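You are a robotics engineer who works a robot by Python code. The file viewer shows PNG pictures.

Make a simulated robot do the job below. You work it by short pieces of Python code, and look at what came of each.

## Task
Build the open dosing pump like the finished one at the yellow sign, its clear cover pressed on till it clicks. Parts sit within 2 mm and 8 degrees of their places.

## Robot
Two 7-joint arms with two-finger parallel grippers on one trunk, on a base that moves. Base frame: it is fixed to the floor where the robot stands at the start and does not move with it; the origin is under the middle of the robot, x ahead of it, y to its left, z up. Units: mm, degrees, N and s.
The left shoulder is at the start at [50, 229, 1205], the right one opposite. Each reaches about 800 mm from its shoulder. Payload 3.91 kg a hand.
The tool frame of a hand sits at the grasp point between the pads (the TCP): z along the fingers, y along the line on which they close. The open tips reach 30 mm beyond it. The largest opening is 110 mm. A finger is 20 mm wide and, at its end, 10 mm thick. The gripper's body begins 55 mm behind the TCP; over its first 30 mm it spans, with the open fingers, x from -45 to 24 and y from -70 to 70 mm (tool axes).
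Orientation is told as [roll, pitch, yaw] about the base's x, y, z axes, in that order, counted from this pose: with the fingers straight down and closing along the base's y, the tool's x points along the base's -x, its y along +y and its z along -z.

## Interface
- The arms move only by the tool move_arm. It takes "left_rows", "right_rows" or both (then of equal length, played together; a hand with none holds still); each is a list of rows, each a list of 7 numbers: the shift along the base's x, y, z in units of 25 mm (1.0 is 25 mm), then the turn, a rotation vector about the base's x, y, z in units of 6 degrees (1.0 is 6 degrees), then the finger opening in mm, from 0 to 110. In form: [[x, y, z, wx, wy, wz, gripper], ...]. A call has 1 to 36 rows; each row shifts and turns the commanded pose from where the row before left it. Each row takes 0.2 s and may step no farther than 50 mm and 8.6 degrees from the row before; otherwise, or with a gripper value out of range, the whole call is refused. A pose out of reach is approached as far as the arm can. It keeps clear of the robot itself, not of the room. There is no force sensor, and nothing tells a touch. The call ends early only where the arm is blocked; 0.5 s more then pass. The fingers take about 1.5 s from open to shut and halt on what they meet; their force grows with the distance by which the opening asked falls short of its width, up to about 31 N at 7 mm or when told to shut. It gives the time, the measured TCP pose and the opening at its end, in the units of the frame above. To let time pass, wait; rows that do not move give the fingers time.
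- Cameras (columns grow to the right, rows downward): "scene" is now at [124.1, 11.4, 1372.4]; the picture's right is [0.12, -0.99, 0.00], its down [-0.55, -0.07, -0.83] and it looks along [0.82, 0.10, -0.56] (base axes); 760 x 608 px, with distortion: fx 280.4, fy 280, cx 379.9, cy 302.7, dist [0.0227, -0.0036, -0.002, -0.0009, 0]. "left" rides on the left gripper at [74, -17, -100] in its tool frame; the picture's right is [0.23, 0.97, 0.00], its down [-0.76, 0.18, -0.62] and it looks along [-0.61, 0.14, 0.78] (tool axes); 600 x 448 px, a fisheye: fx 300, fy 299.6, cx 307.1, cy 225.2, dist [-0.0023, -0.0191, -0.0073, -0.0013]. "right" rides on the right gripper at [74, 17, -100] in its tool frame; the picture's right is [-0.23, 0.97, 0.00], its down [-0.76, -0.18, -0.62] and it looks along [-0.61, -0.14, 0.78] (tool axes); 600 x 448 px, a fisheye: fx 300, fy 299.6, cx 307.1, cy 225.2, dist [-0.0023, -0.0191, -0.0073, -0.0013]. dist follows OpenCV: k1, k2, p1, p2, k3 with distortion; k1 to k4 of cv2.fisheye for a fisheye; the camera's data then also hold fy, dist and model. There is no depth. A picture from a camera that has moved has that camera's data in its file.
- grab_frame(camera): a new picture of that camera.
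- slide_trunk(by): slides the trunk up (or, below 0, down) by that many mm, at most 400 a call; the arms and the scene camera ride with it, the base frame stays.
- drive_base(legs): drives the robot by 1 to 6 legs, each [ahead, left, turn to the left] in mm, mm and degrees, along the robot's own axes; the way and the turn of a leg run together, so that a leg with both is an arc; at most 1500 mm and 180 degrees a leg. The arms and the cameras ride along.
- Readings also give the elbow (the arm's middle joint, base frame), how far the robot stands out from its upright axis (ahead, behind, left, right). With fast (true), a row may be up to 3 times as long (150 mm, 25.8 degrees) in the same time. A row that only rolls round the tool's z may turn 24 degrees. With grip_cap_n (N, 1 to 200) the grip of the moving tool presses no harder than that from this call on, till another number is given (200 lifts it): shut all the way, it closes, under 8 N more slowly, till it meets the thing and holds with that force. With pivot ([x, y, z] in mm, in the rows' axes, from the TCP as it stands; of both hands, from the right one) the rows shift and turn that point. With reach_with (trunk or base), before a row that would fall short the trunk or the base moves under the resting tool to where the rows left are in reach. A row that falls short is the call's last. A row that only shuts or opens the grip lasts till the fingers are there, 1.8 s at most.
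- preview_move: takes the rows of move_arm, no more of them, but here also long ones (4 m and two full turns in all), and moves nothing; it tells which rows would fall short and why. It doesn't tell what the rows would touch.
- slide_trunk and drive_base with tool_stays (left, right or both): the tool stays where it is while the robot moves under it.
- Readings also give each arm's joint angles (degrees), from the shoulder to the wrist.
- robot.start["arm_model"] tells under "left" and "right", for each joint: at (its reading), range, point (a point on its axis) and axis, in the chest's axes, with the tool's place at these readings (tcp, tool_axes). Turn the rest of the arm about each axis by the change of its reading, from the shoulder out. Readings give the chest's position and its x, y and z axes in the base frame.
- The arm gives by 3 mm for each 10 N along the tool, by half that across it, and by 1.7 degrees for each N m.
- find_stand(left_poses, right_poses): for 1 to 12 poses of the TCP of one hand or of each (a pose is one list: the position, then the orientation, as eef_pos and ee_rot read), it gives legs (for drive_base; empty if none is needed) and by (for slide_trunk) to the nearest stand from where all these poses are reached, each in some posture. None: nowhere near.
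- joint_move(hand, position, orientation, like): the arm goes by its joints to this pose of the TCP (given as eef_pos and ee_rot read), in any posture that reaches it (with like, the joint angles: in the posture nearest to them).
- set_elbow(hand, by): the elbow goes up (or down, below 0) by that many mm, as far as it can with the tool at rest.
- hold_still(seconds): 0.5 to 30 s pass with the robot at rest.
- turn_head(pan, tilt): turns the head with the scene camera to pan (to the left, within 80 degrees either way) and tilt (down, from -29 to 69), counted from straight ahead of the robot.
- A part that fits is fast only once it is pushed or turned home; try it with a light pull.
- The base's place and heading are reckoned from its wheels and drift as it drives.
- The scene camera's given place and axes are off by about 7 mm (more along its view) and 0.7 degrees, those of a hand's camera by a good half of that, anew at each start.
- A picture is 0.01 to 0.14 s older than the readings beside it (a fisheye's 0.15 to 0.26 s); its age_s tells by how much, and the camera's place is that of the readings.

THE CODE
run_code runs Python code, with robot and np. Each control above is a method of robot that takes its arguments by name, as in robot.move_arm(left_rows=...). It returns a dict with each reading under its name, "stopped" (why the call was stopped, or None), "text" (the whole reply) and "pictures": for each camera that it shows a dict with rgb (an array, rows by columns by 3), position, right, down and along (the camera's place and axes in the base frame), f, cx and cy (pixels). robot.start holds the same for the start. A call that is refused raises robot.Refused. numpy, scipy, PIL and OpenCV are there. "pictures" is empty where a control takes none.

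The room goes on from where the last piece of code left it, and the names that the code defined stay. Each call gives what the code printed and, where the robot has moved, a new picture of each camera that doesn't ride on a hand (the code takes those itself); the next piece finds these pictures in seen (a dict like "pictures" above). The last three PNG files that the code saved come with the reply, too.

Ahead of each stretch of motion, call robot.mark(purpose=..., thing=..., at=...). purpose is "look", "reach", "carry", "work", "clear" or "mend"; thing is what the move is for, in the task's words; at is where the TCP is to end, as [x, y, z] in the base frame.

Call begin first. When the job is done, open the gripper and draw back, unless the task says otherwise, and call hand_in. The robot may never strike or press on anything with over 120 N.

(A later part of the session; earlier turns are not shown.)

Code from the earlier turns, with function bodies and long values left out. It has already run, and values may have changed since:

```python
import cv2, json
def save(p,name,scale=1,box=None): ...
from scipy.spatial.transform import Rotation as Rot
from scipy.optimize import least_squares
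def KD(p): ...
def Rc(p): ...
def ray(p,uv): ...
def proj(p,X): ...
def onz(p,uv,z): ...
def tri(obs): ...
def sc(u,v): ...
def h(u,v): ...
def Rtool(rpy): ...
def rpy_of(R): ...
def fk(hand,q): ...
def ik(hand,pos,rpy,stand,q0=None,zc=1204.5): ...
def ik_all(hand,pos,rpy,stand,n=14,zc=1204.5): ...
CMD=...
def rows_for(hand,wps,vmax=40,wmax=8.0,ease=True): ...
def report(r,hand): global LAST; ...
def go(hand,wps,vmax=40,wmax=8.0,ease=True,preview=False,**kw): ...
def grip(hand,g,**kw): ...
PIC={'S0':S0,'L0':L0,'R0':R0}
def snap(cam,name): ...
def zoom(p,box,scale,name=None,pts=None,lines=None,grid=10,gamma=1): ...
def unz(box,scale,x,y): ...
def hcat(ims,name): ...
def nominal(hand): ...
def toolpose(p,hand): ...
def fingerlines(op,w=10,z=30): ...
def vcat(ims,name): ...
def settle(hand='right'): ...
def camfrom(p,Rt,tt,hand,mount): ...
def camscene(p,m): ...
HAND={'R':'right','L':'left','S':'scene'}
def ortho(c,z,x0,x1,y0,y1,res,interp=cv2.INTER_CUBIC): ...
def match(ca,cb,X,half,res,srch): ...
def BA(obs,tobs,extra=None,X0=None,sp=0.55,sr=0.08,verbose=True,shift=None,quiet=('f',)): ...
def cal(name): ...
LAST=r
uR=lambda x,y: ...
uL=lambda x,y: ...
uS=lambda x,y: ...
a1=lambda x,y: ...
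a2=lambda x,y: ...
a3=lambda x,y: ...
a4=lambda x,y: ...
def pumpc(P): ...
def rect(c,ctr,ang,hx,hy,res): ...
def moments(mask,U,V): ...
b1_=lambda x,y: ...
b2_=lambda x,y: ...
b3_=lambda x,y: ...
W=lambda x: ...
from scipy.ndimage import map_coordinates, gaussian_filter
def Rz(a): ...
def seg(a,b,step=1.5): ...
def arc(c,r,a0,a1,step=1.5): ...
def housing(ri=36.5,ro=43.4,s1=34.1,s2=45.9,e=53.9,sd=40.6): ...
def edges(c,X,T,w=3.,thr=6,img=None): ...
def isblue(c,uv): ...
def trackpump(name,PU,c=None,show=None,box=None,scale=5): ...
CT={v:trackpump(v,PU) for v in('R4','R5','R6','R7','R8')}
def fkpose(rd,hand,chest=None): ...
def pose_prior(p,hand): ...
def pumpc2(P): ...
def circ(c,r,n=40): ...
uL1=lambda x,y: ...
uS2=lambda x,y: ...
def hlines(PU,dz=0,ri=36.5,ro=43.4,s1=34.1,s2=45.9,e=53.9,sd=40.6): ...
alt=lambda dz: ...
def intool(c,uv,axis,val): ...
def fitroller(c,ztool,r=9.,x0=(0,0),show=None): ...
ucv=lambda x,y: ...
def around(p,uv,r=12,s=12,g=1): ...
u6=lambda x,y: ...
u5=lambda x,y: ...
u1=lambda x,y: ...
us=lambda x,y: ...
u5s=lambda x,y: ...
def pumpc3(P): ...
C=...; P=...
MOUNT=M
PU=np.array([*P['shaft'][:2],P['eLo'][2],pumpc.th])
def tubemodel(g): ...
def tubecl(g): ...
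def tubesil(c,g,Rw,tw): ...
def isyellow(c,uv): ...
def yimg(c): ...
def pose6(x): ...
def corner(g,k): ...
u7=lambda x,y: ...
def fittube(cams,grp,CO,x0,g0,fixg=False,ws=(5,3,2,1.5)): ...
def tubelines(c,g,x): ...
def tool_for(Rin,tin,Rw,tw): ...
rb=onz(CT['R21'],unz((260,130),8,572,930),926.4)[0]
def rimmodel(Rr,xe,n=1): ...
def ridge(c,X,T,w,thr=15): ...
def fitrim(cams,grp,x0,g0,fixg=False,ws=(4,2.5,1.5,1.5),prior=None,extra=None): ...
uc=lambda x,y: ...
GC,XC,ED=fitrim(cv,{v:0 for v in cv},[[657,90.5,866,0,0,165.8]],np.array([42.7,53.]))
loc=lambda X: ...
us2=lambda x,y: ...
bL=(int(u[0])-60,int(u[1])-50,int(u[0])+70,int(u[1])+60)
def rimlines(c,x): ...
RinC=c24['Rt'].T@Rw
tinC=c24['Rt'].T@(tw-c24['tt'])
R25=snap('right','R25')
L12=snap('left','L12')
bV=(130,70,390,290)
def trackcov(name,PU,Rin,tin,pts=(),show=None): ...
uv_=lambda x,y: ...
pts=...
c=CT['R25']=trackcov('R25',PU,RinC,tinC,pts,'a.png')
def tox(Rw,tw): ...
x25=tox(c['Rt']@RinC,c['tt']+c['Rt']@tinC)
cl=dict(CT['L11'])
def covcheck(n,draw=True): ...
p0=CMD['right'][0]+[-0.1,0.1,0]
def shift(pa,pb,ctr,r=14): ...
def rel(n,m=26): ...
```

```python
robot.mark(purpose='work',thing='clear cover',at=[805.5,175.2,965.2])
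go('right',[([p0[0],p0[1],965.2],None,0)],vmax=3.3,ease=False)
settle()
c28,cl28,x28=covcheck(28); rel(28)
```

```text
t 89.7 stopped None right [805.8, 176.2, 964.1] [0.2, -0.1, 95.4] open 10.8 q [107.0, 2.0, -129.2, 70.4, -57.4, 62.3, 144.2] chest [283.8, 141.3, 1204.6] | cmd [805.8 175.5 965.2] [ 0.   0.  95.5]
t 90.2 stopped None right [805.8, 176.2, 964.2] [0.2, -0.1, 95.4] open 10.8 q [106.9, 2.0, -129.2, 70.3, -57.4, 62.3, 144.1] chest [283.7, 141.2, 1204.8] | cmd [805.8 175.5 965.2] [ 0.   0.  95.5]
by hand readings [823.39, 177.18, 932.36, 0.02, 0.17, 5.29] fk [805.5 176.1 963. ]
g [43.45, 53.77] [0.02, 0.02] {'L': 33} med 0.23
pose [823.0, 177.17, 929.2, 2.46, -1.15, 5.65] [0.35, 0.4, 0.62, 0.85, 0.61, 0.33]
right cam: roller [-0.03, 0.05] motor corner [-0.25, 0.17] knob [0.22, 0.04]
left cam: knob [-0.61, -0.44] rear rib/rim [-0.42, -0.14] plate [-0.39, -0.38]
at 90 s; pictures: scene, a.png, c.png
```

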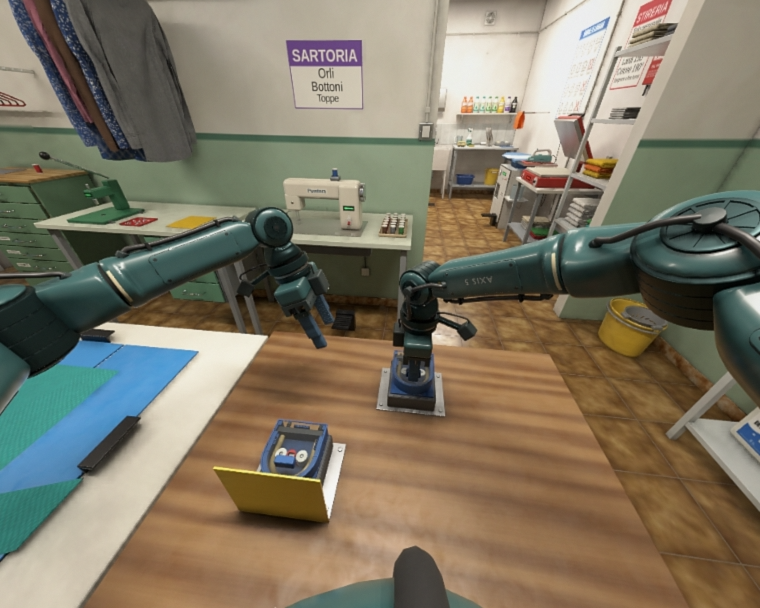

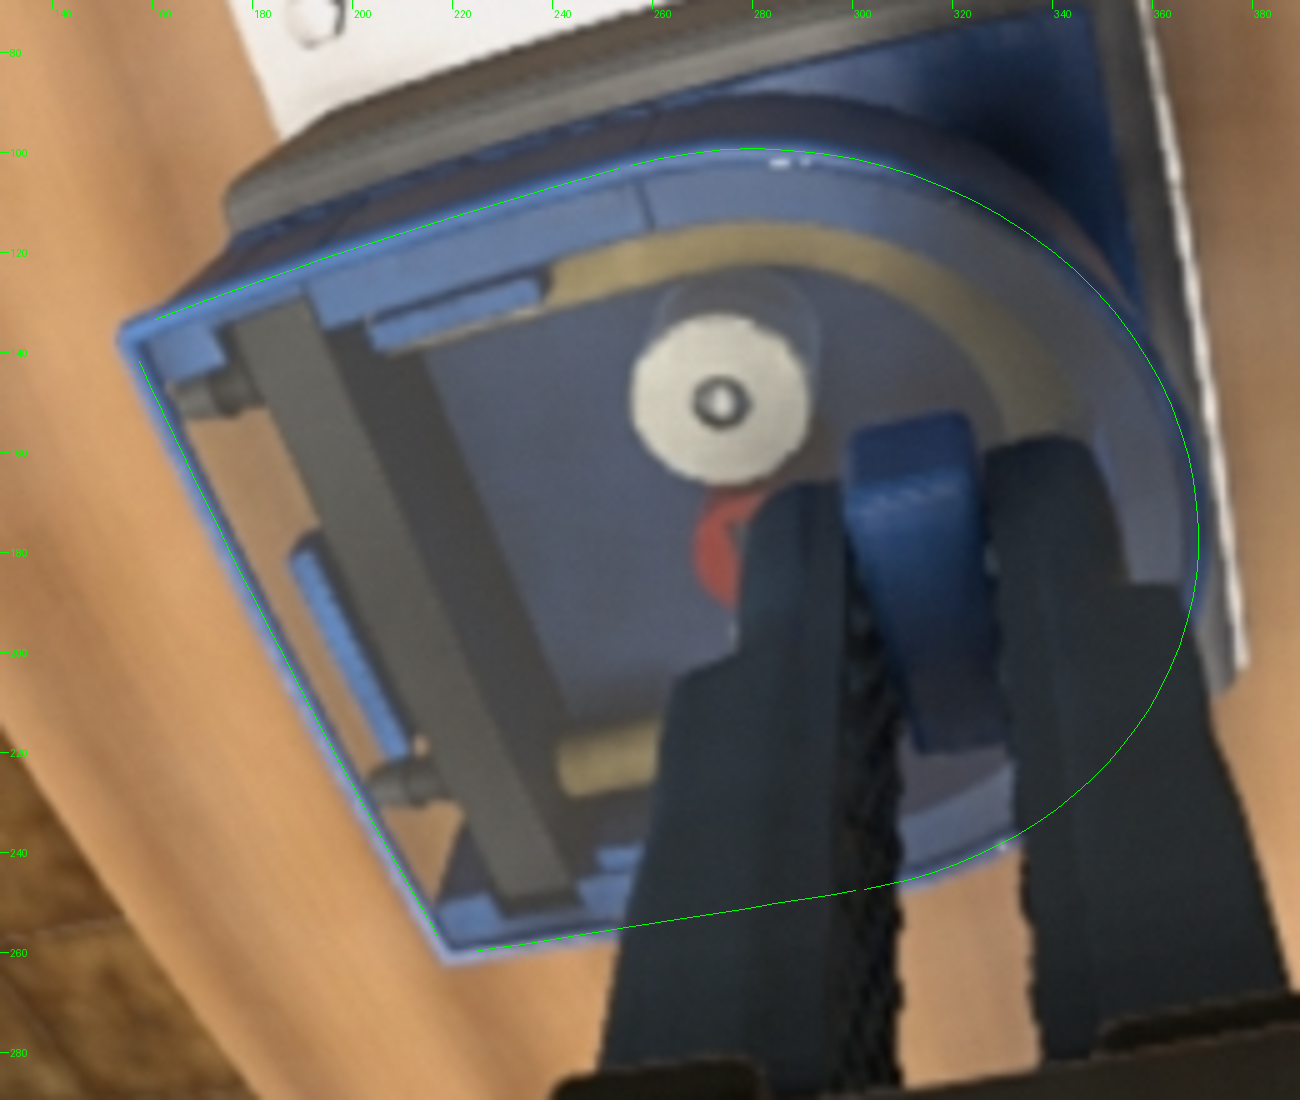

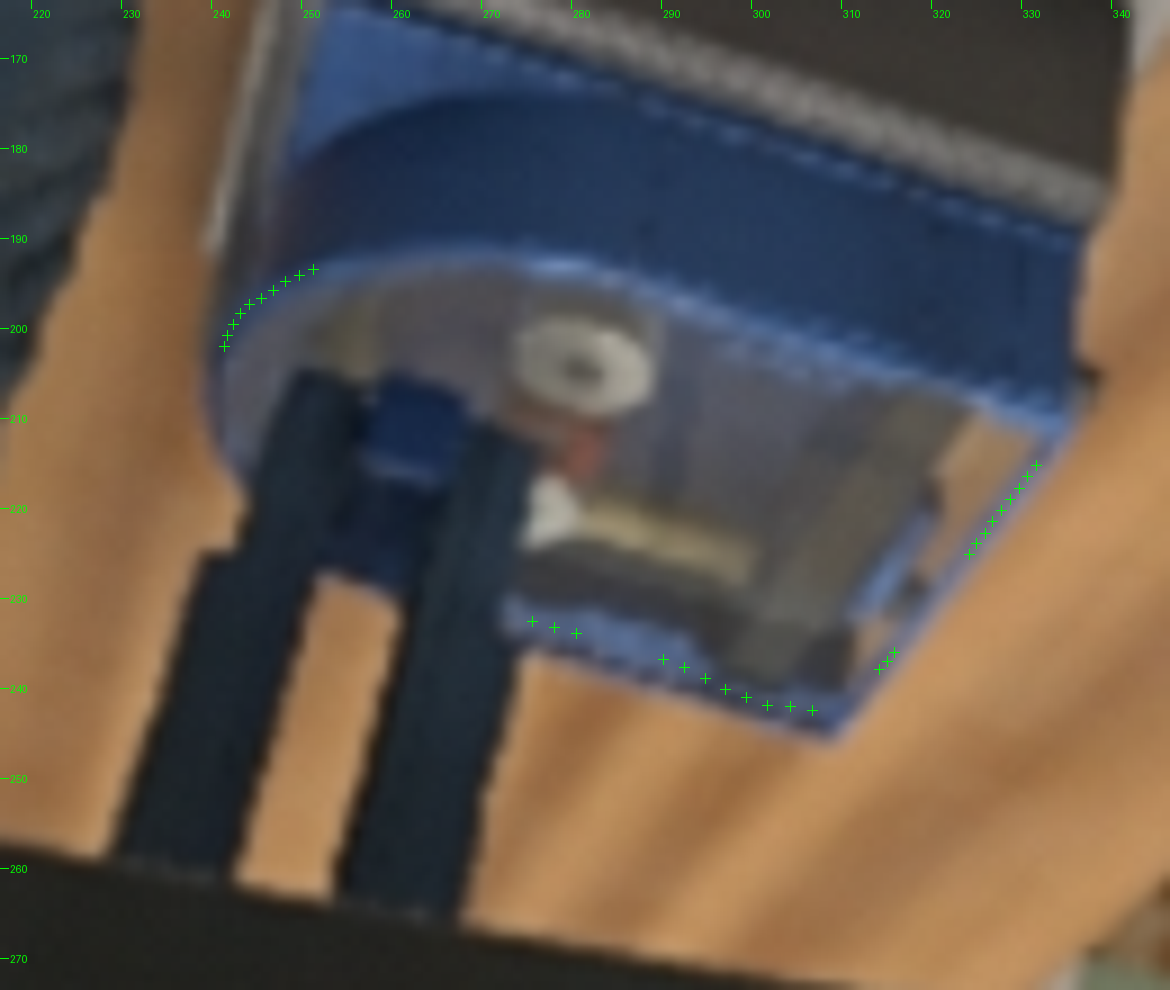

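```python
pts=[(rb,uv_(721,402),.3),(P['s2Ri'],uv_(227,362),.7),(P['s1Ri'],uv_(326,330),.7),(P['cRi'],uv_(654,230),.6),(P['eLi'],uv_(438,901),.7),(P['s2Li'],uv_(490,891),.7),(P['s1Li'],uv_(579,880),.7)]
c=CT['R28']=trackcov('R28',PU,RinC,tinC,pts,'a.png')
x=tox(c['Rt']@RinC,c['tt']+c['Rt']@tinC); print('cover',np.round(x,2).tolist(),'knob top',x[2]+14.2,'sample knob',P['sK'])
print('free-air offset',CT['R25']['tt'][2]-PIC['R25']['cmd'][0][2],'now',c['tt'][2]-CMD['right'][0][2])
# the sample's rim height
xs=[605.9,346.5,932,0,0,5.7]
cl11=CT['L11']; cs={'L5':C['L5'],'L1':C['L1'],'L11':cl11,'S2':C['S2'],'L6':C['L6']}
print('sample rear corner',tri([(C['L5'],u5s(338,130)),(C['L1'],uL1(88,750))]),tri([(C['L5'],u5s(276,904)),(C['L1'],uL1(636,814)),(cl11,h(303,143))]))
cl=cal('L28'); print('mine, rear corners',tri([(c,uv_(128,334)),(CT['L11'],unz(bL,9,838,740))]),tri([(c,uv_(448,955)),(CT['L11'],unz(bL,9,1070,422))]))
```

```text
points only [805.12, 175.03, 964.29] [ 0.6  0.1  0.2  0.2 -0.2 -0.4  0.1  0.4 -1.2  0.2 -0.1  0.2 -0.6 -0.8]
R28 tool [805.05, 174.84, 963.92] [0.12, -0.09, 95.51] n 77 cmd [805.8 175.5 965.2]
cover [822.84, 176.57, 932.27, 0.0, 0.15, 5.45] knob top 946.4659691144299 sample knob [588.2 345.1 946.5]
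free-air offset 0.6374451206837648 now -1.2848362034268348
sample rear corner (array([663.6, 308.8, 931.3]), [array([-0.1,  0.2]), array([-0.1, -0.1])]) (array([670.6, 376.6, 966. ]), [array([ 7.2, -6.7]), array([-27.9,  18.8]), array([ -8.2, -54.7])])
mine, rear corners (array([881.4, 139.1, 931.1]), [array([-0.7,  0.3]), array([-0.2, -0.2])]) (array([872.6, 225.7, 931.1]), [array([ 0.3, -0.2]), array([0.2, 0.2])])
at 90 s; pictures: a.png
```

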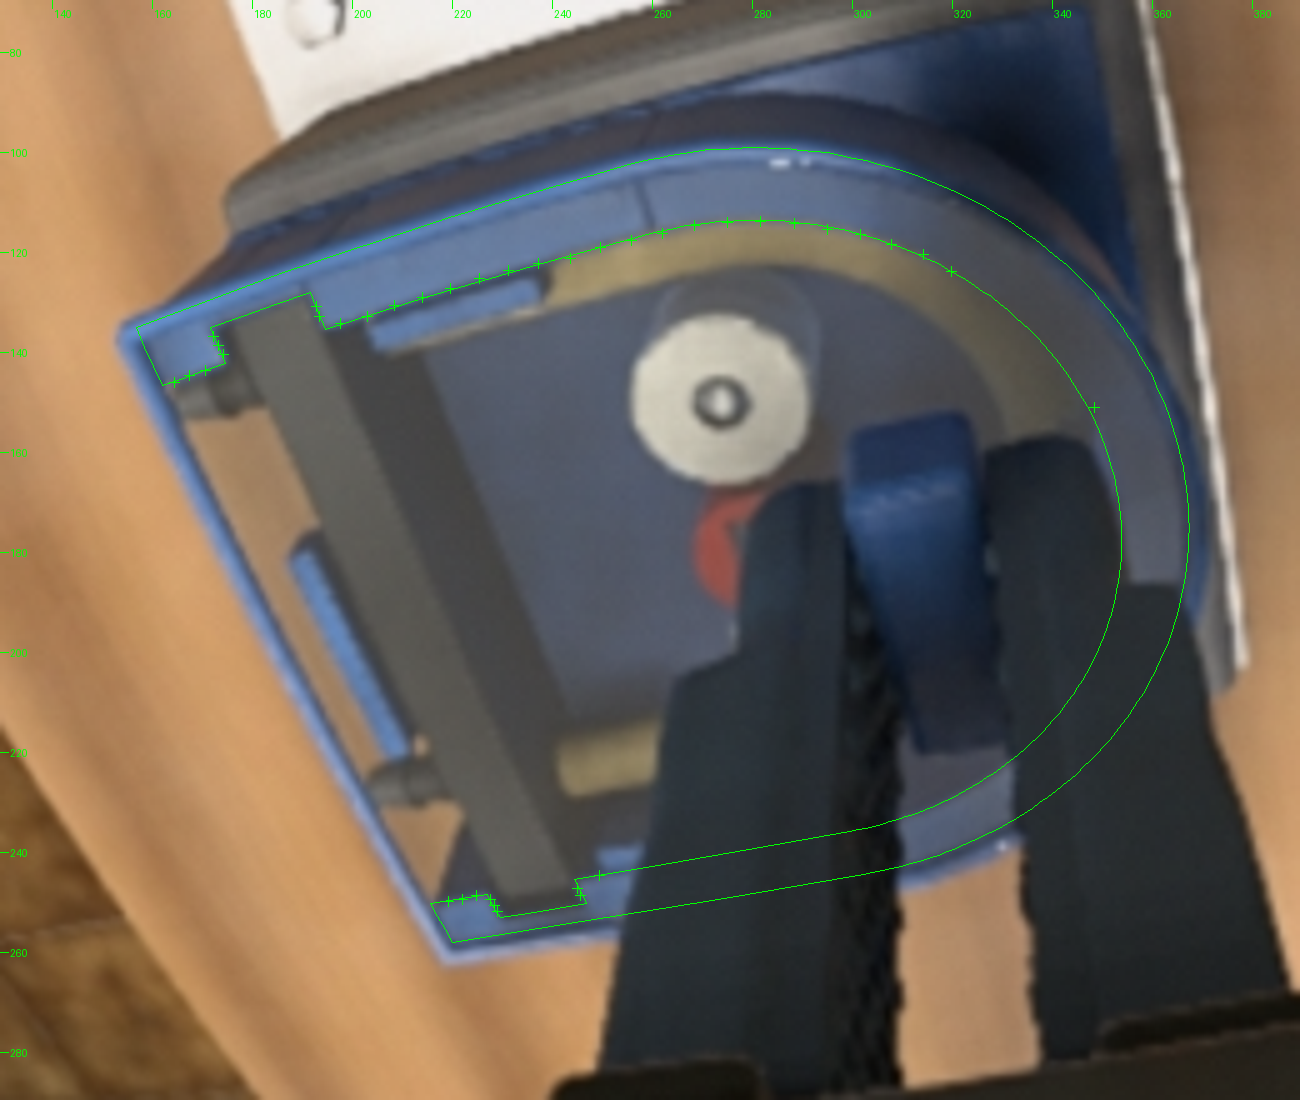

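```python
go('right',[([p0[0],p0[1],966.7],None,0)])
settle()
c29,cl29,x29=covcheck(29,False); rel(29)
```

```text
t 91.4 stopped None right [805.7, 175.8, 968.1] [0.2, -0.2, 95.3] open 10.8 q [107.4, 2.2, -129.0, 70.6, -57.2, 62.7, 144.2] chest [283.6, 141.2, 1204.9] | cmd [805.8 175.5 966.7] [ 0.   0.  95.5]
t 91.9 stopped None right [805.6, 175.8, 968.0] [0.3, -0.2, 95.3] open 10.8 q [107.4, 2.2, -129.0, 70.6, -57.2, 62.7, 144.2] chest [283.6, 141.2, 1204.9] | cmd [805.8 175.5 966.7] [ 0.   0.  95.5]
by hand readings [823.11, 176.97, 936.67, 0.02, 0.22, 5.2] fk [805.  175.6 967.6]
g [43.45, 53.77] [0.02, 0.02] {'L': 27} med 0.13
pose [822.76, 177.14, 934.31, -1.63, -1.08, 5.35] [0.37, 0.4, 0.68, 1.05, 0.65, 0.44]
right cam: roller [-0.08, -2.75] motor corner [1.52, -1.13] knob [-0.02, -0.11]
left cam: knob [-1.45, 2.77] rear rib/rim [0.69, 0.7] plate [-0.26, -0.01]
at 92 s; pictures: scene
```

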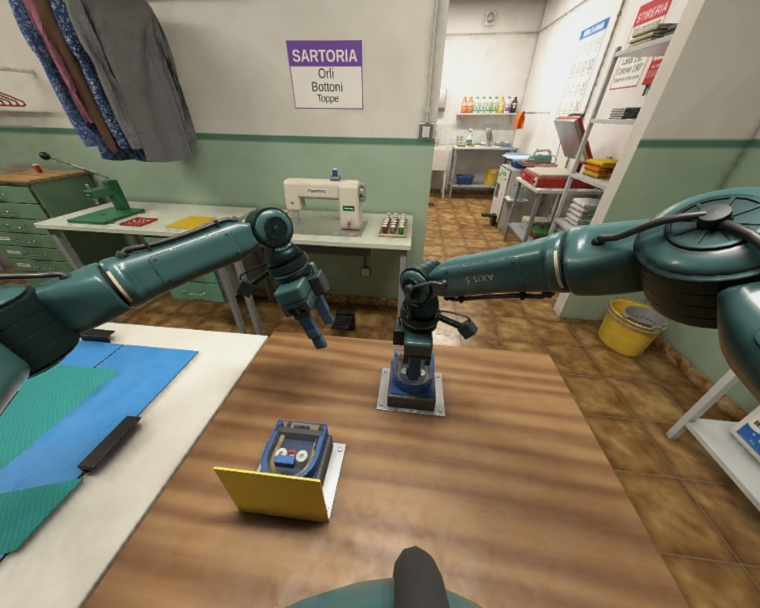

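```python
robot.mark(purpose='mend',thing='clear cover',at=[805.5,175.3,975])
go('right',[([p0[0],p0[1],974],None,0)],vmax=4,ease=False)
settle()
R30=snap('right','R30'); L30=snap('left','L30')
pts=[(rb,uv_(736,357)+shift(R25,R30,uv_(736,357),20),.3),(P['eLo'],uv_(474,881)+shift(R25,R30,uv_(474,865),7),.6)]
c=CT['R30']=trackcov('R30',PU,RinC,tinC,pts,'a.png')
x30=tox(c['Rt']@RinC,c['tt']+c['Rt']@tinC); print('by hand',np.round(x30,2).tolist(),'pump',np.round(PU,2).tolist())
cl=trackpump('L30',PU)
_,X30,ED=fitrim({'R':c,'L':cl},{'R':0,'L':0},[x30],GC,fixg=True,ws=(2,1.5))
print('bar',shift(R25,R30,uv_(450,600),14),'roller',shift(R25,R30,uv_(736,357),20),'rim corner',shift(R25,R30,uv_(128,334),7))
```

```text
t 93.3 stopped None right [805.4, 174.1, 975.0] [0.3, -0.2, 95.3] open 10.8 q [108.1, 2.5, -128.6, 70.6, -56.9, 63.4, 143.9] chest [283.6, 141.1, 1204.9] | cmd [805.8 175.5 974. ] [ 0.   0.  95.5]
t 93.8 stopped None right [805.3, 174.3, 974.8] [0.3, -0.2, 95.3] open 10.8 q [108.1, 2.4, -128.6, 70.6, -56.9, 63.4, 143.9] chest [283.6, 141.2, 1204.9] | cmd [805.8 175.5 974. ] [ 0.   0.  95.5]
points only [805.79, 174.15, 975.62] [ 0.3  0.  -0.7 -0. ]
R30 tool [805.8, 174.0, 975.21] [0.19, -0.14, 95.4] n 121 cmd [805.8 175.5 974. ]
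by hand [823.55, 175.72, 943.54, 0.05, 0.22, 5.35] pump [823.19, 177.17, 929.1, 5.55]
L30 tool [795.87, 362.27, 1047.93] [-4.4, -19.61, -77.21] d [0.27, -0.56, -0.08, 0.01, -0.01, -0.01] n 165 med 0.26 cmd [ 795.  365. 1050.]
g [43.46, 53.77] [0.03, 0.02] {'R': 75, 'L': 47} med 0.19
pose [823.7, 175.45, 943.0, 0.49, -0.19, 5.73] [0.11, 0.13, 0.23, 0.22, 0.28, 0.2]
bar [0.7 0.6] roller [0.6 1.5] rim corner [-0.2  0.2]
at 94 s; pictures: scene, a.png
```

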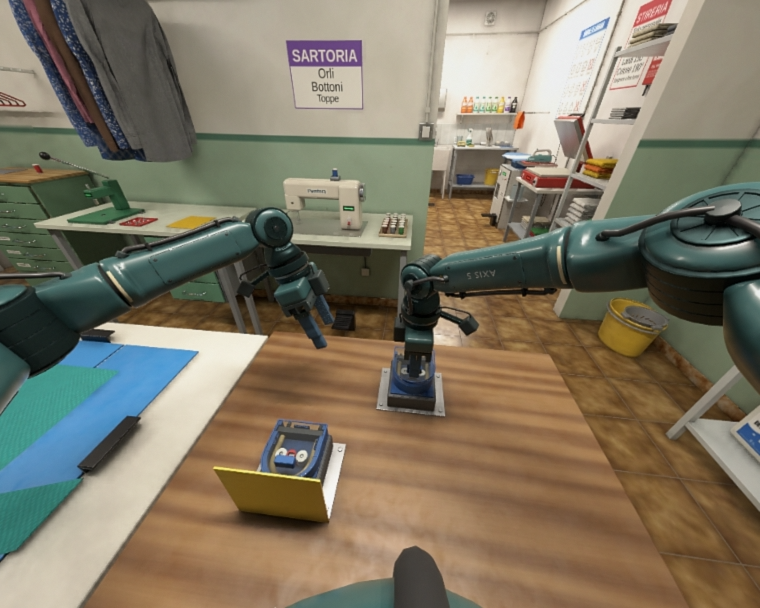

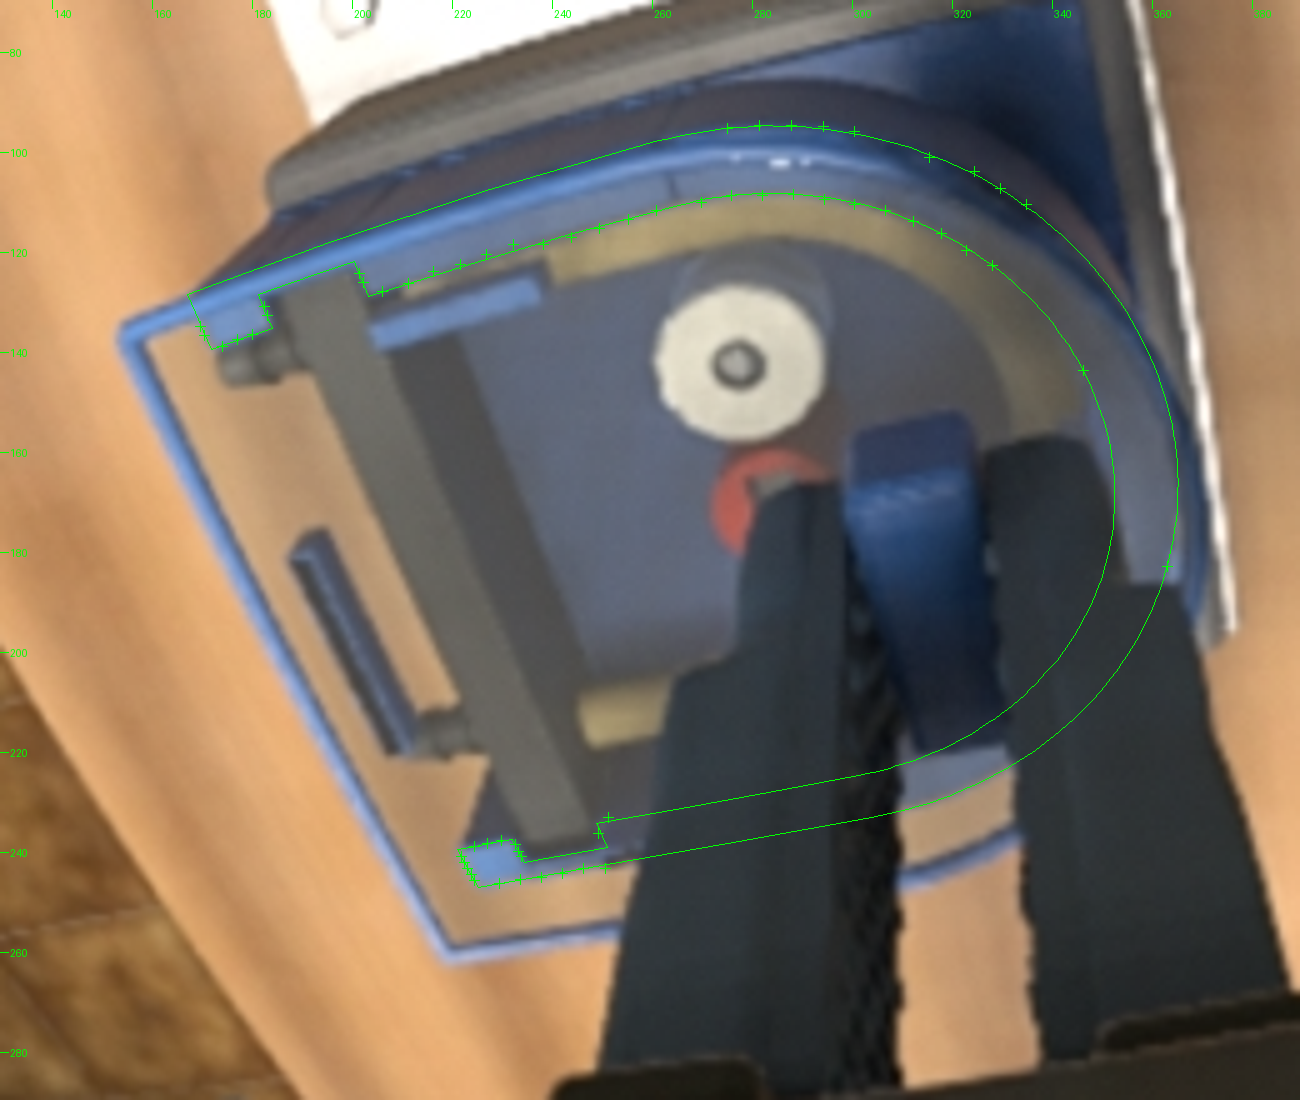

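```python
robot.mark(purpose='mend',thing='clear cover',at=[805.4,175.3,963.9])
p1=np.array([805.7,176.5])
go('right',[([p1[0],p1[1],969],[-0.1,0,95.6],0)],vmax=2.5,ease=False)
settle()
R31=snap('right','R31'); L31=snap('left','L31')
c=cal('R31'); ub=proj(c,rb)[0]; 
pts=[(rb,uv_(730,378)+shift(R31,R31,uv_(730,378),20),3.)]
def rollerpx(p,u0):
    # centre of the far roller's pin ring by matching against picture R25
    A=np.log(R25['rgb'].astype(np.float32).mean(2)+8); Bm=np.log(p['rgb'].astype(np.float32).mean(2)+8); cx,cy=uv_(736,357); Y,X=np.mgrid[-19:20,-19:20]; m=np.hypot(X,Y*1.08)<18.5
    a=map_coordinates(A,[cy+Y[m],cx+X[m]],order=3)
    f=lambda d:d[3]*map_coordinates(Bm,[d[1]+d[2]*Y[m],d[0]+d[2]*X[m]],order=3)+d[4]-a
    return least_squares(f,[u0[0],u0[1],1.02,1,0],jac=lambda d:np.stack([(f(d+e)-f(d-e))/2/e.sum() for e in np.diag([.02,.02,.002,.01,.01])],1),loss='soft_l1',f_scale=.1).x[:2]
pts=[(rb,rollerpx(R31,ub),.3)]
c=CT['R31']=trackcov('R31',PU,RinC,tinC,pts,'a.png')
x31=tox(c['Rt']@RinC,c['tt']+c['Rt']@tinC); print('by hand',np.round(x31,2).tolist(),'pump',np.round(PU,2).tolist(),fkpose(LAST,'right')[0])
```

```text
t 94.7 stopped None right [805.8, 175.5, 969.0] [0.3, -0.2, 95.3] open 10.8 q [107.4, 2.1, -128.8, 70.4, -57.1, 62.9, 144.1] chest [283.6, 141.2, 1204.9] | cmd [805.7 176.5 969. ] [-0.1  0.  95.6]
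t 95.2 stopped None right [805.7, 175.5, 969.1] [0.3, -0.2, 95.3] open 10.8 q [107.4, 2.1, -128.8, 70.4, -57.1, 62.9, 144.1] chest [283.6, 141.2, 1204.9] | cmd [805.7 176.5 969. ] [-0.1  0.  95.6]
points only [805.51, 175.63, 968.87] [ 0. -0.]
R31 tool [805.34, 175.0, 969.55] [0.19, -0.11, 95.42] n 104 cmd [805.7 176.5 969. ]
by hand [823.09, 176.71, 937.88, 0.02, 0.21, 5.36] pump [823.19, 177.17, 929.1, 5.55] [804.9 177.  968.8]
at 95 s; pictures: scene, a.png
```

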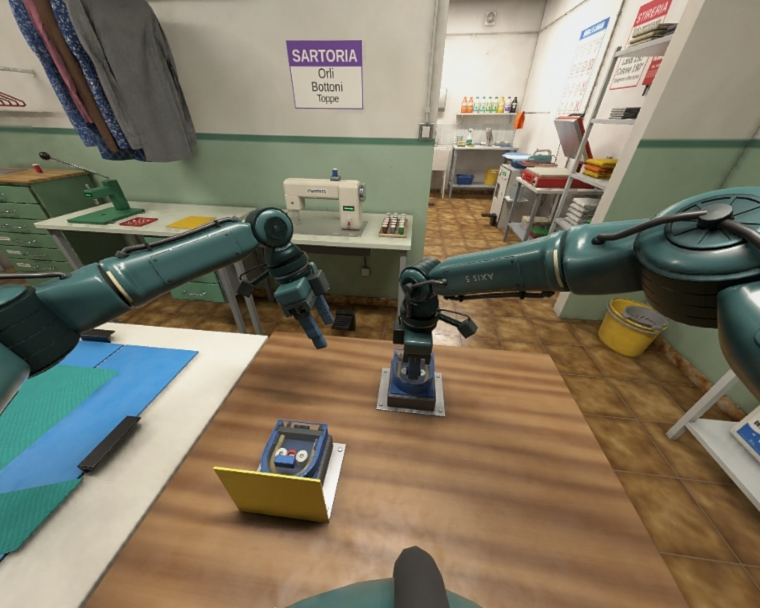

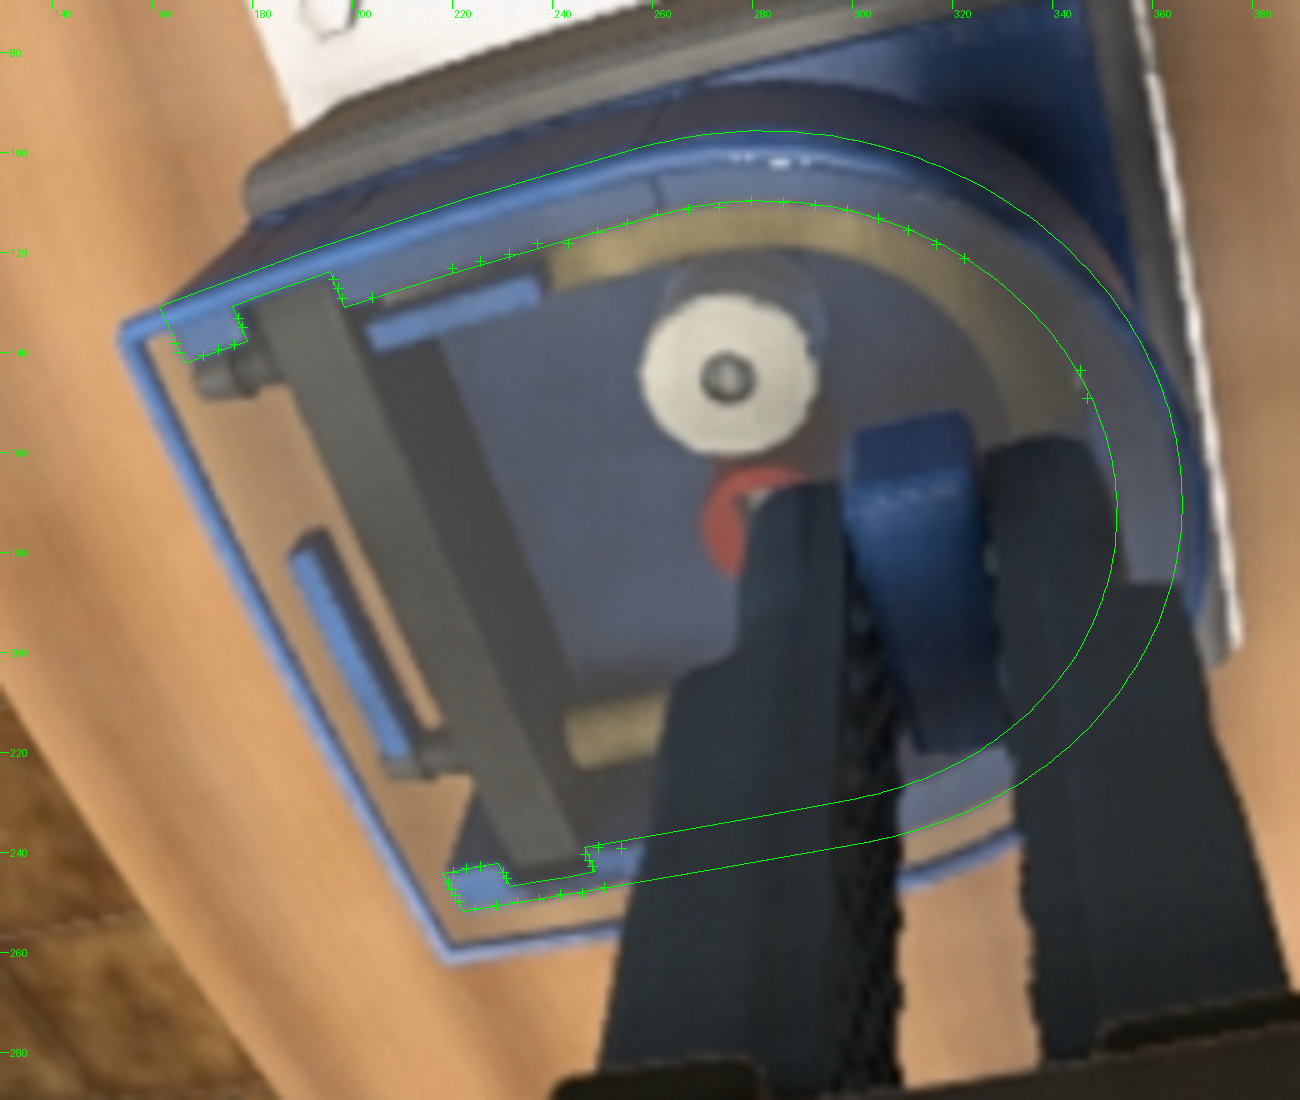

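```python
robot.mark(purpose='work',thing='clear cover',at=[805.4,175.2,963.9])
p1=np.array([805.7,176.5])
go('right',[([p1[0],p1[1],961.5],None,0),([p1[0],p1[1],952],None,0)],vmax=2.5,ease=False)
settle()
c32,cl32,x32=covcheck(32,False); rel(32)
```

```text
t 96.8 stopped None right [806.4, 175.1, 963.3] [0.1, -0.2, 95.3] open 10.8 q [106.6, 1.9, -129.1, 69.9, -57.5, 62.3, 144.1] chest [282.2, 140.6, 1204.2] | cmd [805.7 176.5 952. ] [-0.1  0.  95.6]
t 97.3 stopped None right [806.4, 175.1, 963.3] [-0.1, -0.2, 95.3] open 10.8 q [106.6, 1.9, -129.1, 69.9, -57.6, 62.3, 144.1] chest [282.2, 140.5, 1204.0] | cmd [805.7 176.5 952. ] [-0.1  0.  95.6]
by hand readings [823.73, 177.42, 931.33, 0.09, -0.06, 5.21] fk [805.7 176.1 962.2]
g [43.45, 53.77] [0.02, 0.02] {'L': 28} med 0.24
pose [823.66, 177.23, 930.03, 3.95, -1.05, 5.67] [0.51, 0.41, 0.72, 0.98, 0.65, 0.36]
right cam: roller [-0.03, -0.01] motor corner [-0.13, 0.22] knob [0.34, -0.06]
left cam: knob [0.91, -0.49] rear rib/rim [0.74, 0.16] plate [0.78, -0.08]
at 97 s; pictures: scene
```

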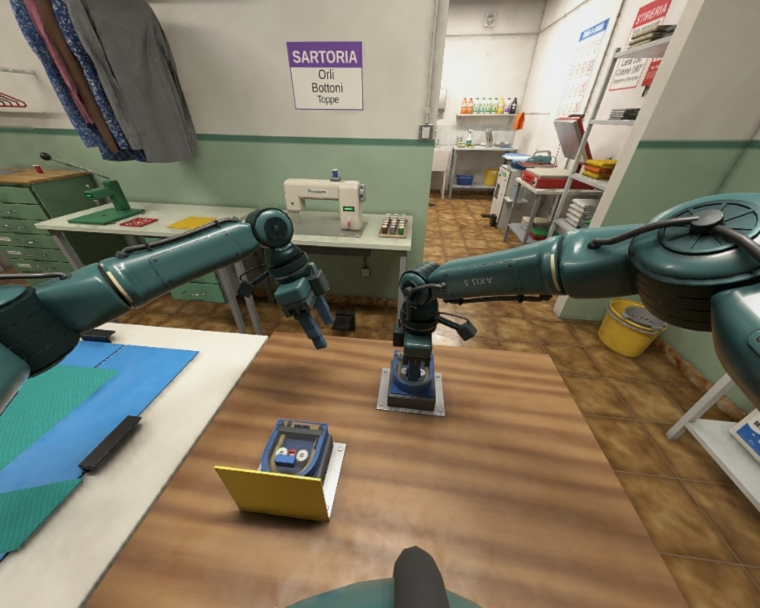

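```python
go('right',[([p1[0],p1[1]-.4,961.5],None,0),([p1[0],p1[1]-.4,964.9],None,0)],vmax=2.6,ease=False)
settle()
c33,cl33,x33=covcheck(33,False); rel(33)
```

```text
t 98.5 stopped None right [806.5, 175.1, 963.3] [0.1, -0.1, 95.5] open 10.7 q [106.9, 2.0, -129.1, 70.3, -57.6, 62.4, 144.0] chest [284.2, 141.1, 1203.4] | cmd [805.7 176.1 964.9] [-0.1  0.  95.6]
t 99.0 stopped None right [806.5, 175.1, 963.3] [0.1, -0.1, 95.5] open 10.7 q [106.9, 2.0, -129.1, 70.3, -57.6, 62.4, 144.0] chest [284.2, 141.2, 1203.6] | cmd [805.7 176.1 964.9] [-0.1  0.  95.6]
by hand readings [823.94, 177.63, 931.86, -0.03, 0.13, 5.46] fk [806.2 176.2 962.3]
g [43.45, 53.77] [0.02, 0.02] {'L': 37} med 0.14
pose [823.11, 177.18, 929.4, 2.39, -0.9, 5.64] [0.35, 0.39, 0.57, 0.87, 0.61, 0.32]
right cam: roller [-0.02, -0.18] motor corner [-0.29, -0.26] knob [0.29, -0.01]
left cam: knob [-0.72, -0.58] rear rib/rim [-0.32, -0.74] plate [-0.32, -0.36]
at 99 s; pictures: scene
```

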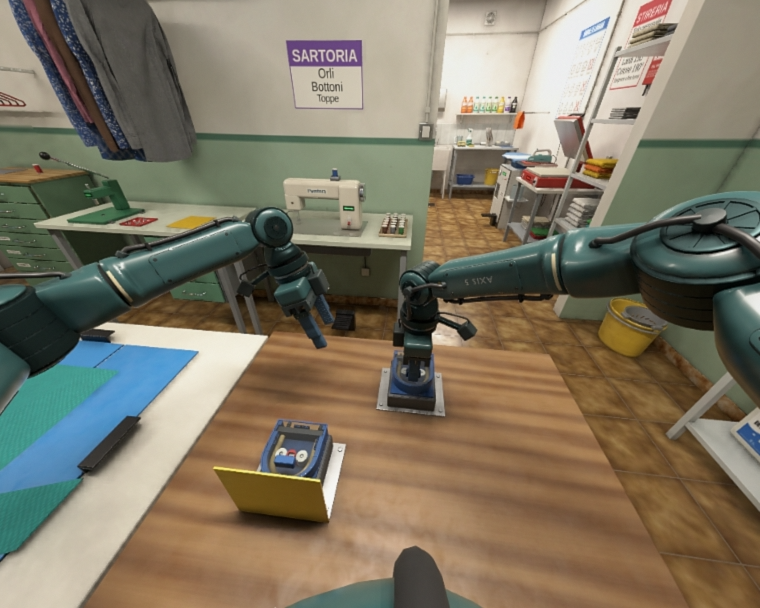

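```python
robot.mark(purpose='clear',thing='clear cover',at=[720,40,1080])
go('right',[([p1[0],p1[1]-.4,962.3],None,0)])
grip('right',30)
go('right',[([805.7,176,995],None,40),([815,168,1025],None,70)],vmax=25)
settle()
R34=snap('right','R34')
go('right',[([770,110,1065],[0,0,95.6],100),([720,40,1080],None,110)],vmax=40)
settle()
L35=snap('left','L35'); S35=snap('scene','S35')
c=trackpump('R34',PU); u=proj(c,PU[:3])[0]; bF=(int(u[0])-110,int(u[1])-85,int(u[0])+90,int(u[1])+85)
zoom(R34,bF,6,'a.png',grid=20); zoom(L35,bL,9,'b.png'); zoom(S35,(200,335,470,530),5,'c.png',grid=20)
```

```text
t 99.4 stopped None right [806.5, 175.1, 963.3] [0.1, -0.1, 95.5] open 10.7 q [106.8, 2.0, -129.0, 70.2, -57.6, 62.4, 143.9] chest [283.8, 141.1, 1203.8] | cmd [805.7 176.1 962.3] [-0.1  0.  95.6]
t 100.2 stopped None right [806.8, 175.3, 964.3] [0.0, -0.2, 95.6] open 30.0 q [106.8, 2.0, -129.0, 70.1, -57.6, 62.4, 143.8] chest [284.1, 141.2, 1203.7] | cmd [805.7 176.1 962.3] [-0.1  0.  95.6]
t 101.5 stopped None right [814.0, 165.3, 1024.7] [0.0, -0.2, 95.6] open 69.5 q [112.5, 4.6, -126.1, 70.3, -54.9, 68.7, 141.4] chest [284.2, 141.2, 1203.7] | cmd [ 815.  168. 1025.] [-0.1  0.  95.6]
t 102.0 stopped None right [814.1, 165.1, 1024.6] [0.0, -0.2, 95.6] open 69.5 q [112.5, 4.6, -126.1, 70.3, -54.9, 68.7, 141.4] chest [284.1, 141.2, 1203.7] | cmd [ 815.  168. 1025.] [-0.1  0.  95.6]
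t 103.5 stopped None right [718.5, 37.7, 1081.5] [0.2, -0.3, 95.7] open 108.8 q [131.9, 30.8, -130.1, 108.4, -58.6, 67.1, 148.1] chest [284.1, 141.1, 1203.7] | cmd [ 720.   40. 1080.] [ 0.   0.  95.6]
t 104.0 stopped None right [718.8, 38.1, 1081.3] [0.3, -0.2, 95.7] open 108.8 q [131.8, 30.6, -130.0, 108.2, -58.4, 67.2, 148.1] chest [284.1, 141.2, 1203.7] | cmd [ 720.   40. 1080.] [ 0.   0.  95.6]
R34 tool [813.91, 167.14, 1023.98] [0.05, 0.34, 95.63] d [-0.69, 1.32, -0.93, -0.52, 0.01, 0.02] n 218 med 0.48 cmd [ 815.  168. 1025.]
at 104 s; pictures: scene, a.png, b.png, c.png
```

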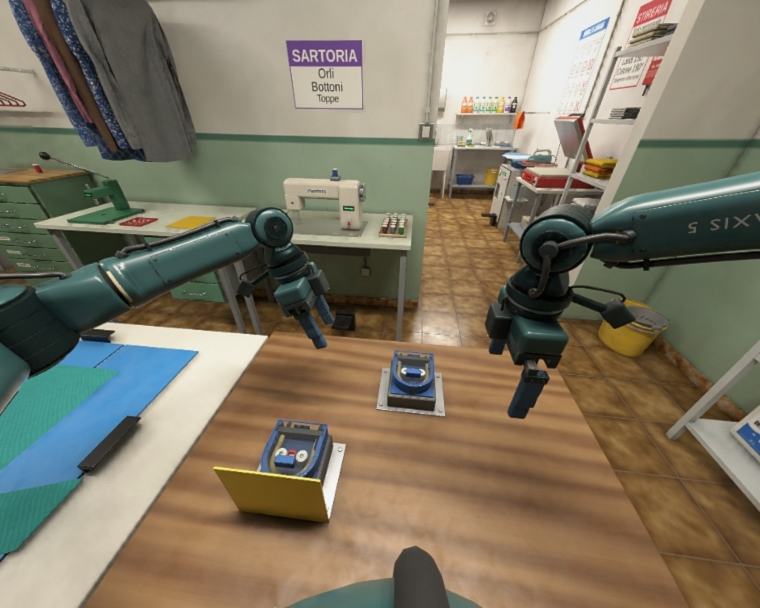

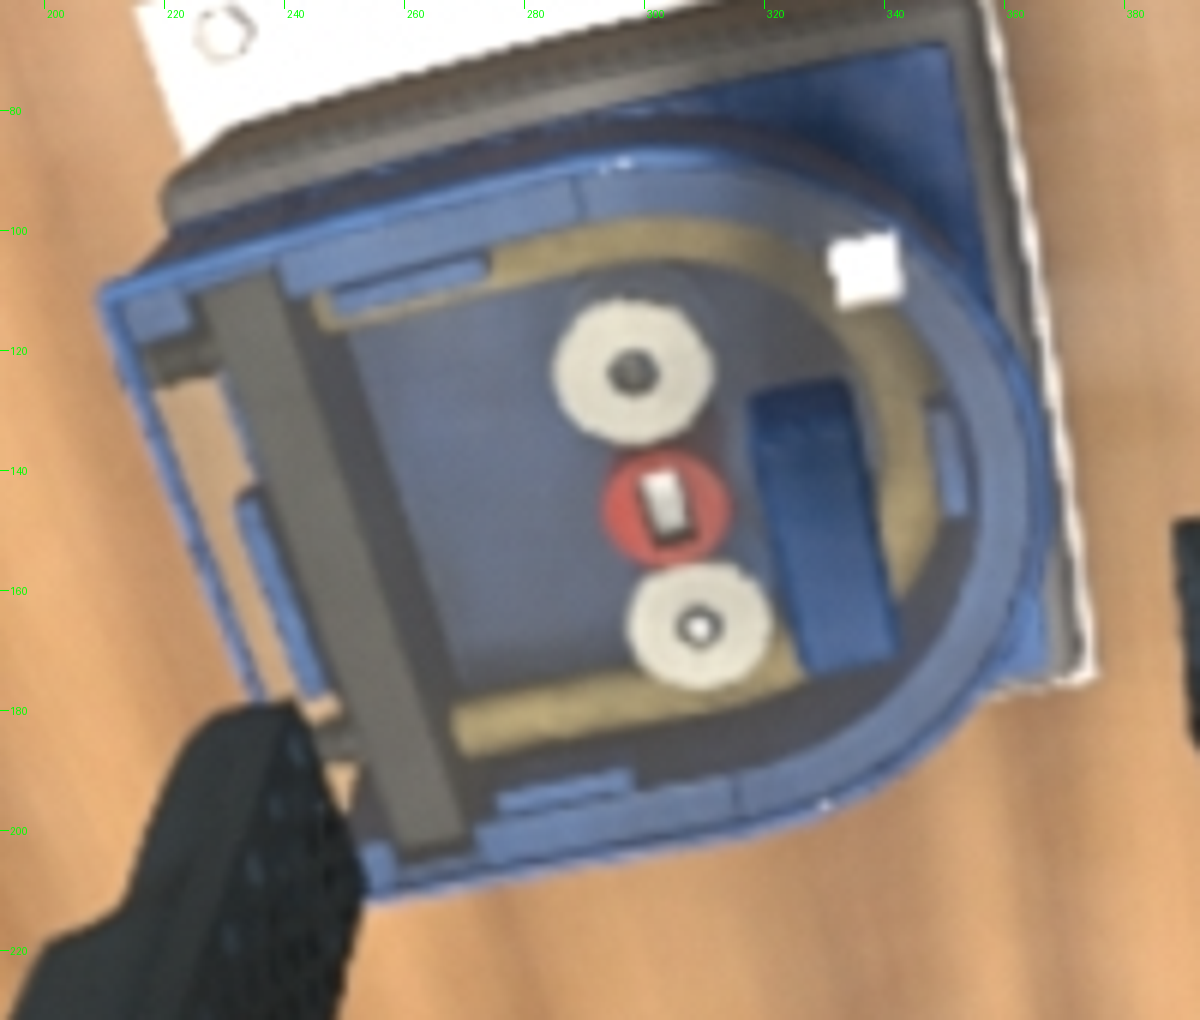

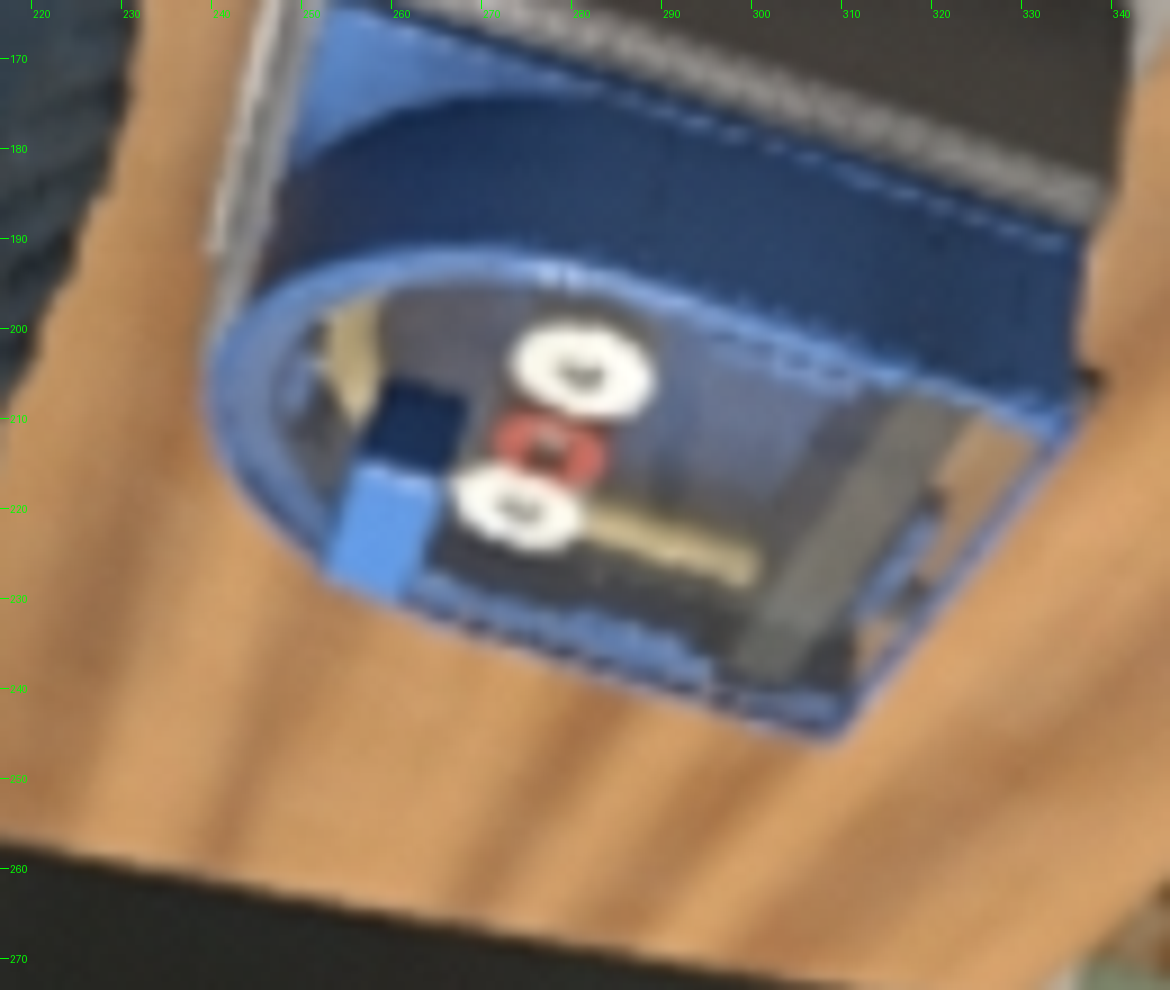

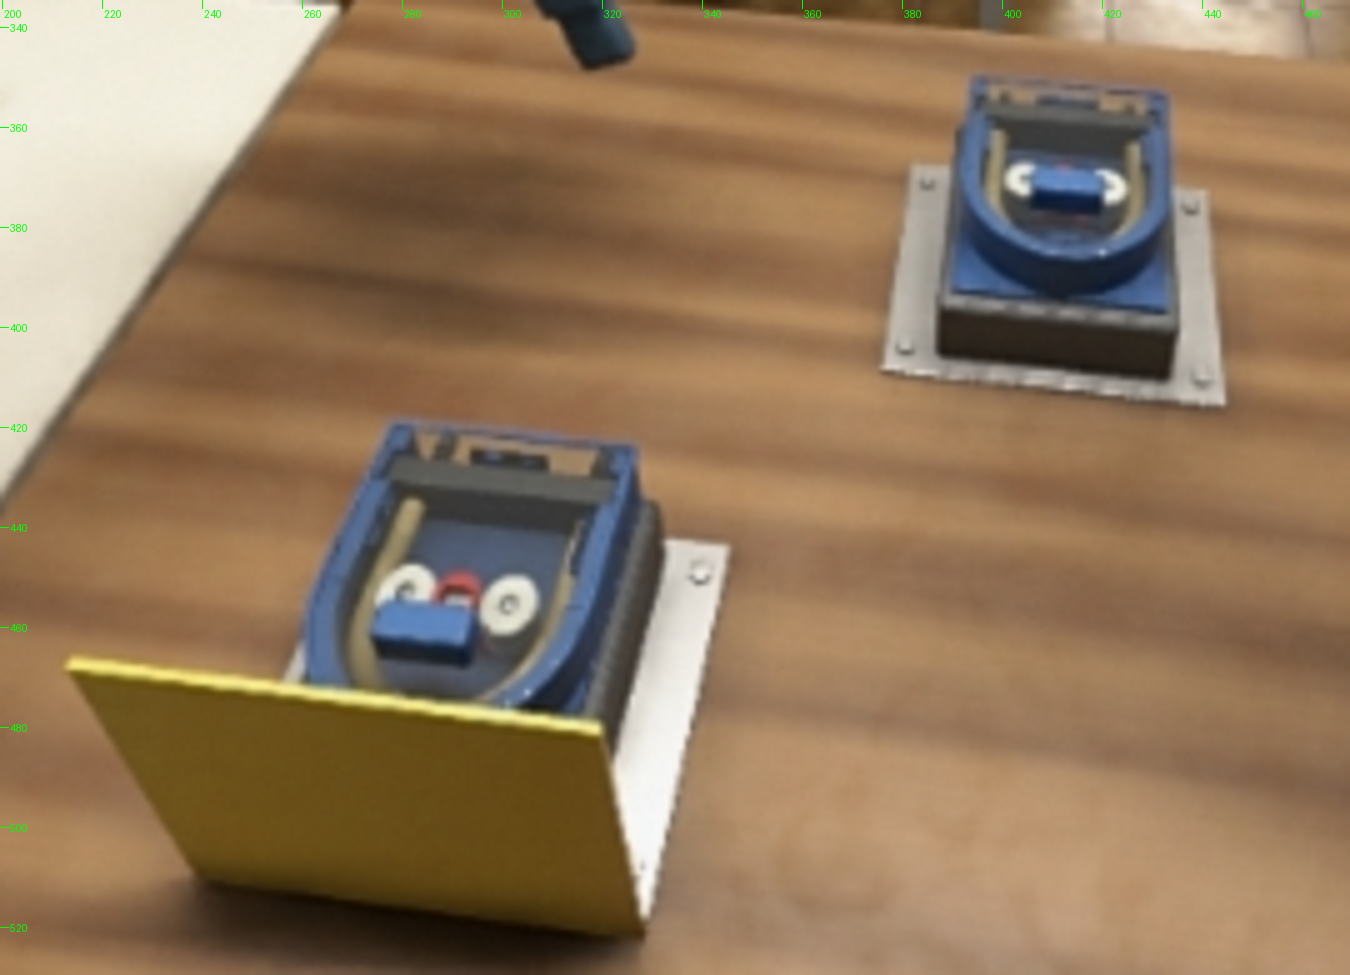

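```python
cr=cal('R34'); cl=dict(CT['L11']); uF=lambda x,y:unz(bF,6,x,y); uB=lambda x,y:unz(bL,9,x,y)
# tie the right camera to the housing by fixed corners
fix=[(P['cRi'],uF(583,220)),(P['cLi'],uF(735,776)),(P['s1Ri'],uF(289,297)),(P['s2Ri'],uF(192,328)),(P['s1Li'],uF(475,823)),(P['blFR'],uF(947,44))]
R0_,t0=pose_prior(R34,'right'); mk=lambda d:camfrom(R34,Rot.from_rotvec(np.radians(d[3:])).as_matrix()@R0_,t0+d[:3],'right',MOUNT['right'])
s=least_squares(lambda d:np.r_[np.concatenate([(proj(mk(d),X)[0]-u)/.5 for X,u in fix]),d/[1.5,1.5,1.5,.1,.1,.1]],np.zeros(6)); cr=mk(s.x); print(s.x)
locm=lambda X:Rz(PU[3]).T@(X-PU[:3]); so=np.r_[(P['sR']+P['sL'])[:2]/2,PU[2]]; locs=lambda X:Rz(PU[3]).T@(X-so)
for n,a,b,ref in[('roller right',uF(634,373),uB(519,509),P['sR']),('roller left',uF(699,627),uB(582,372),P['sL']),('hub',uF(667,508),uB(551,450),P['sH']),('knob',uF(828,545),uB(386,533),P['sK']),('cover corner',uF(107,292),uB(838,740),np.array([663.6,308.8,931.3])),('bar end',uF(432,845),uB(947,396),np.array([641.2,389.9,927.7]))]:
    X,e=tri([(cr,a),(cl,b)]); print(n,'built',locm(X),'sample',locs(ref))
```

```text
[-0.7  0.1 -0.1  0.  -0.  -0. ]
roller right built [ -0.6 -17.1  -2.5] sample [ -0.1 -17.   -2.8]
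roller left built [-0.4 16.6 -2.8] sample [ 0.1 17.  -2.8]
hub built [-0.2 -0.2 -1.7] sample [ 0.1  0.1 -1.5]
knob built [-17.8  -0.3  17.4] sample [-17.7   0.3  17.4]
cover corner built [ 54.  -43.8   1.9] sample [ 53.8 -43.1   2.2]
bar end built [40.1 38.1 -0.1] sample [39.3 39.8 -1.4]
at 104 s; pictures: none, as the robot has not moved
```

Request:
hand_in()

```text
Handed in.
```

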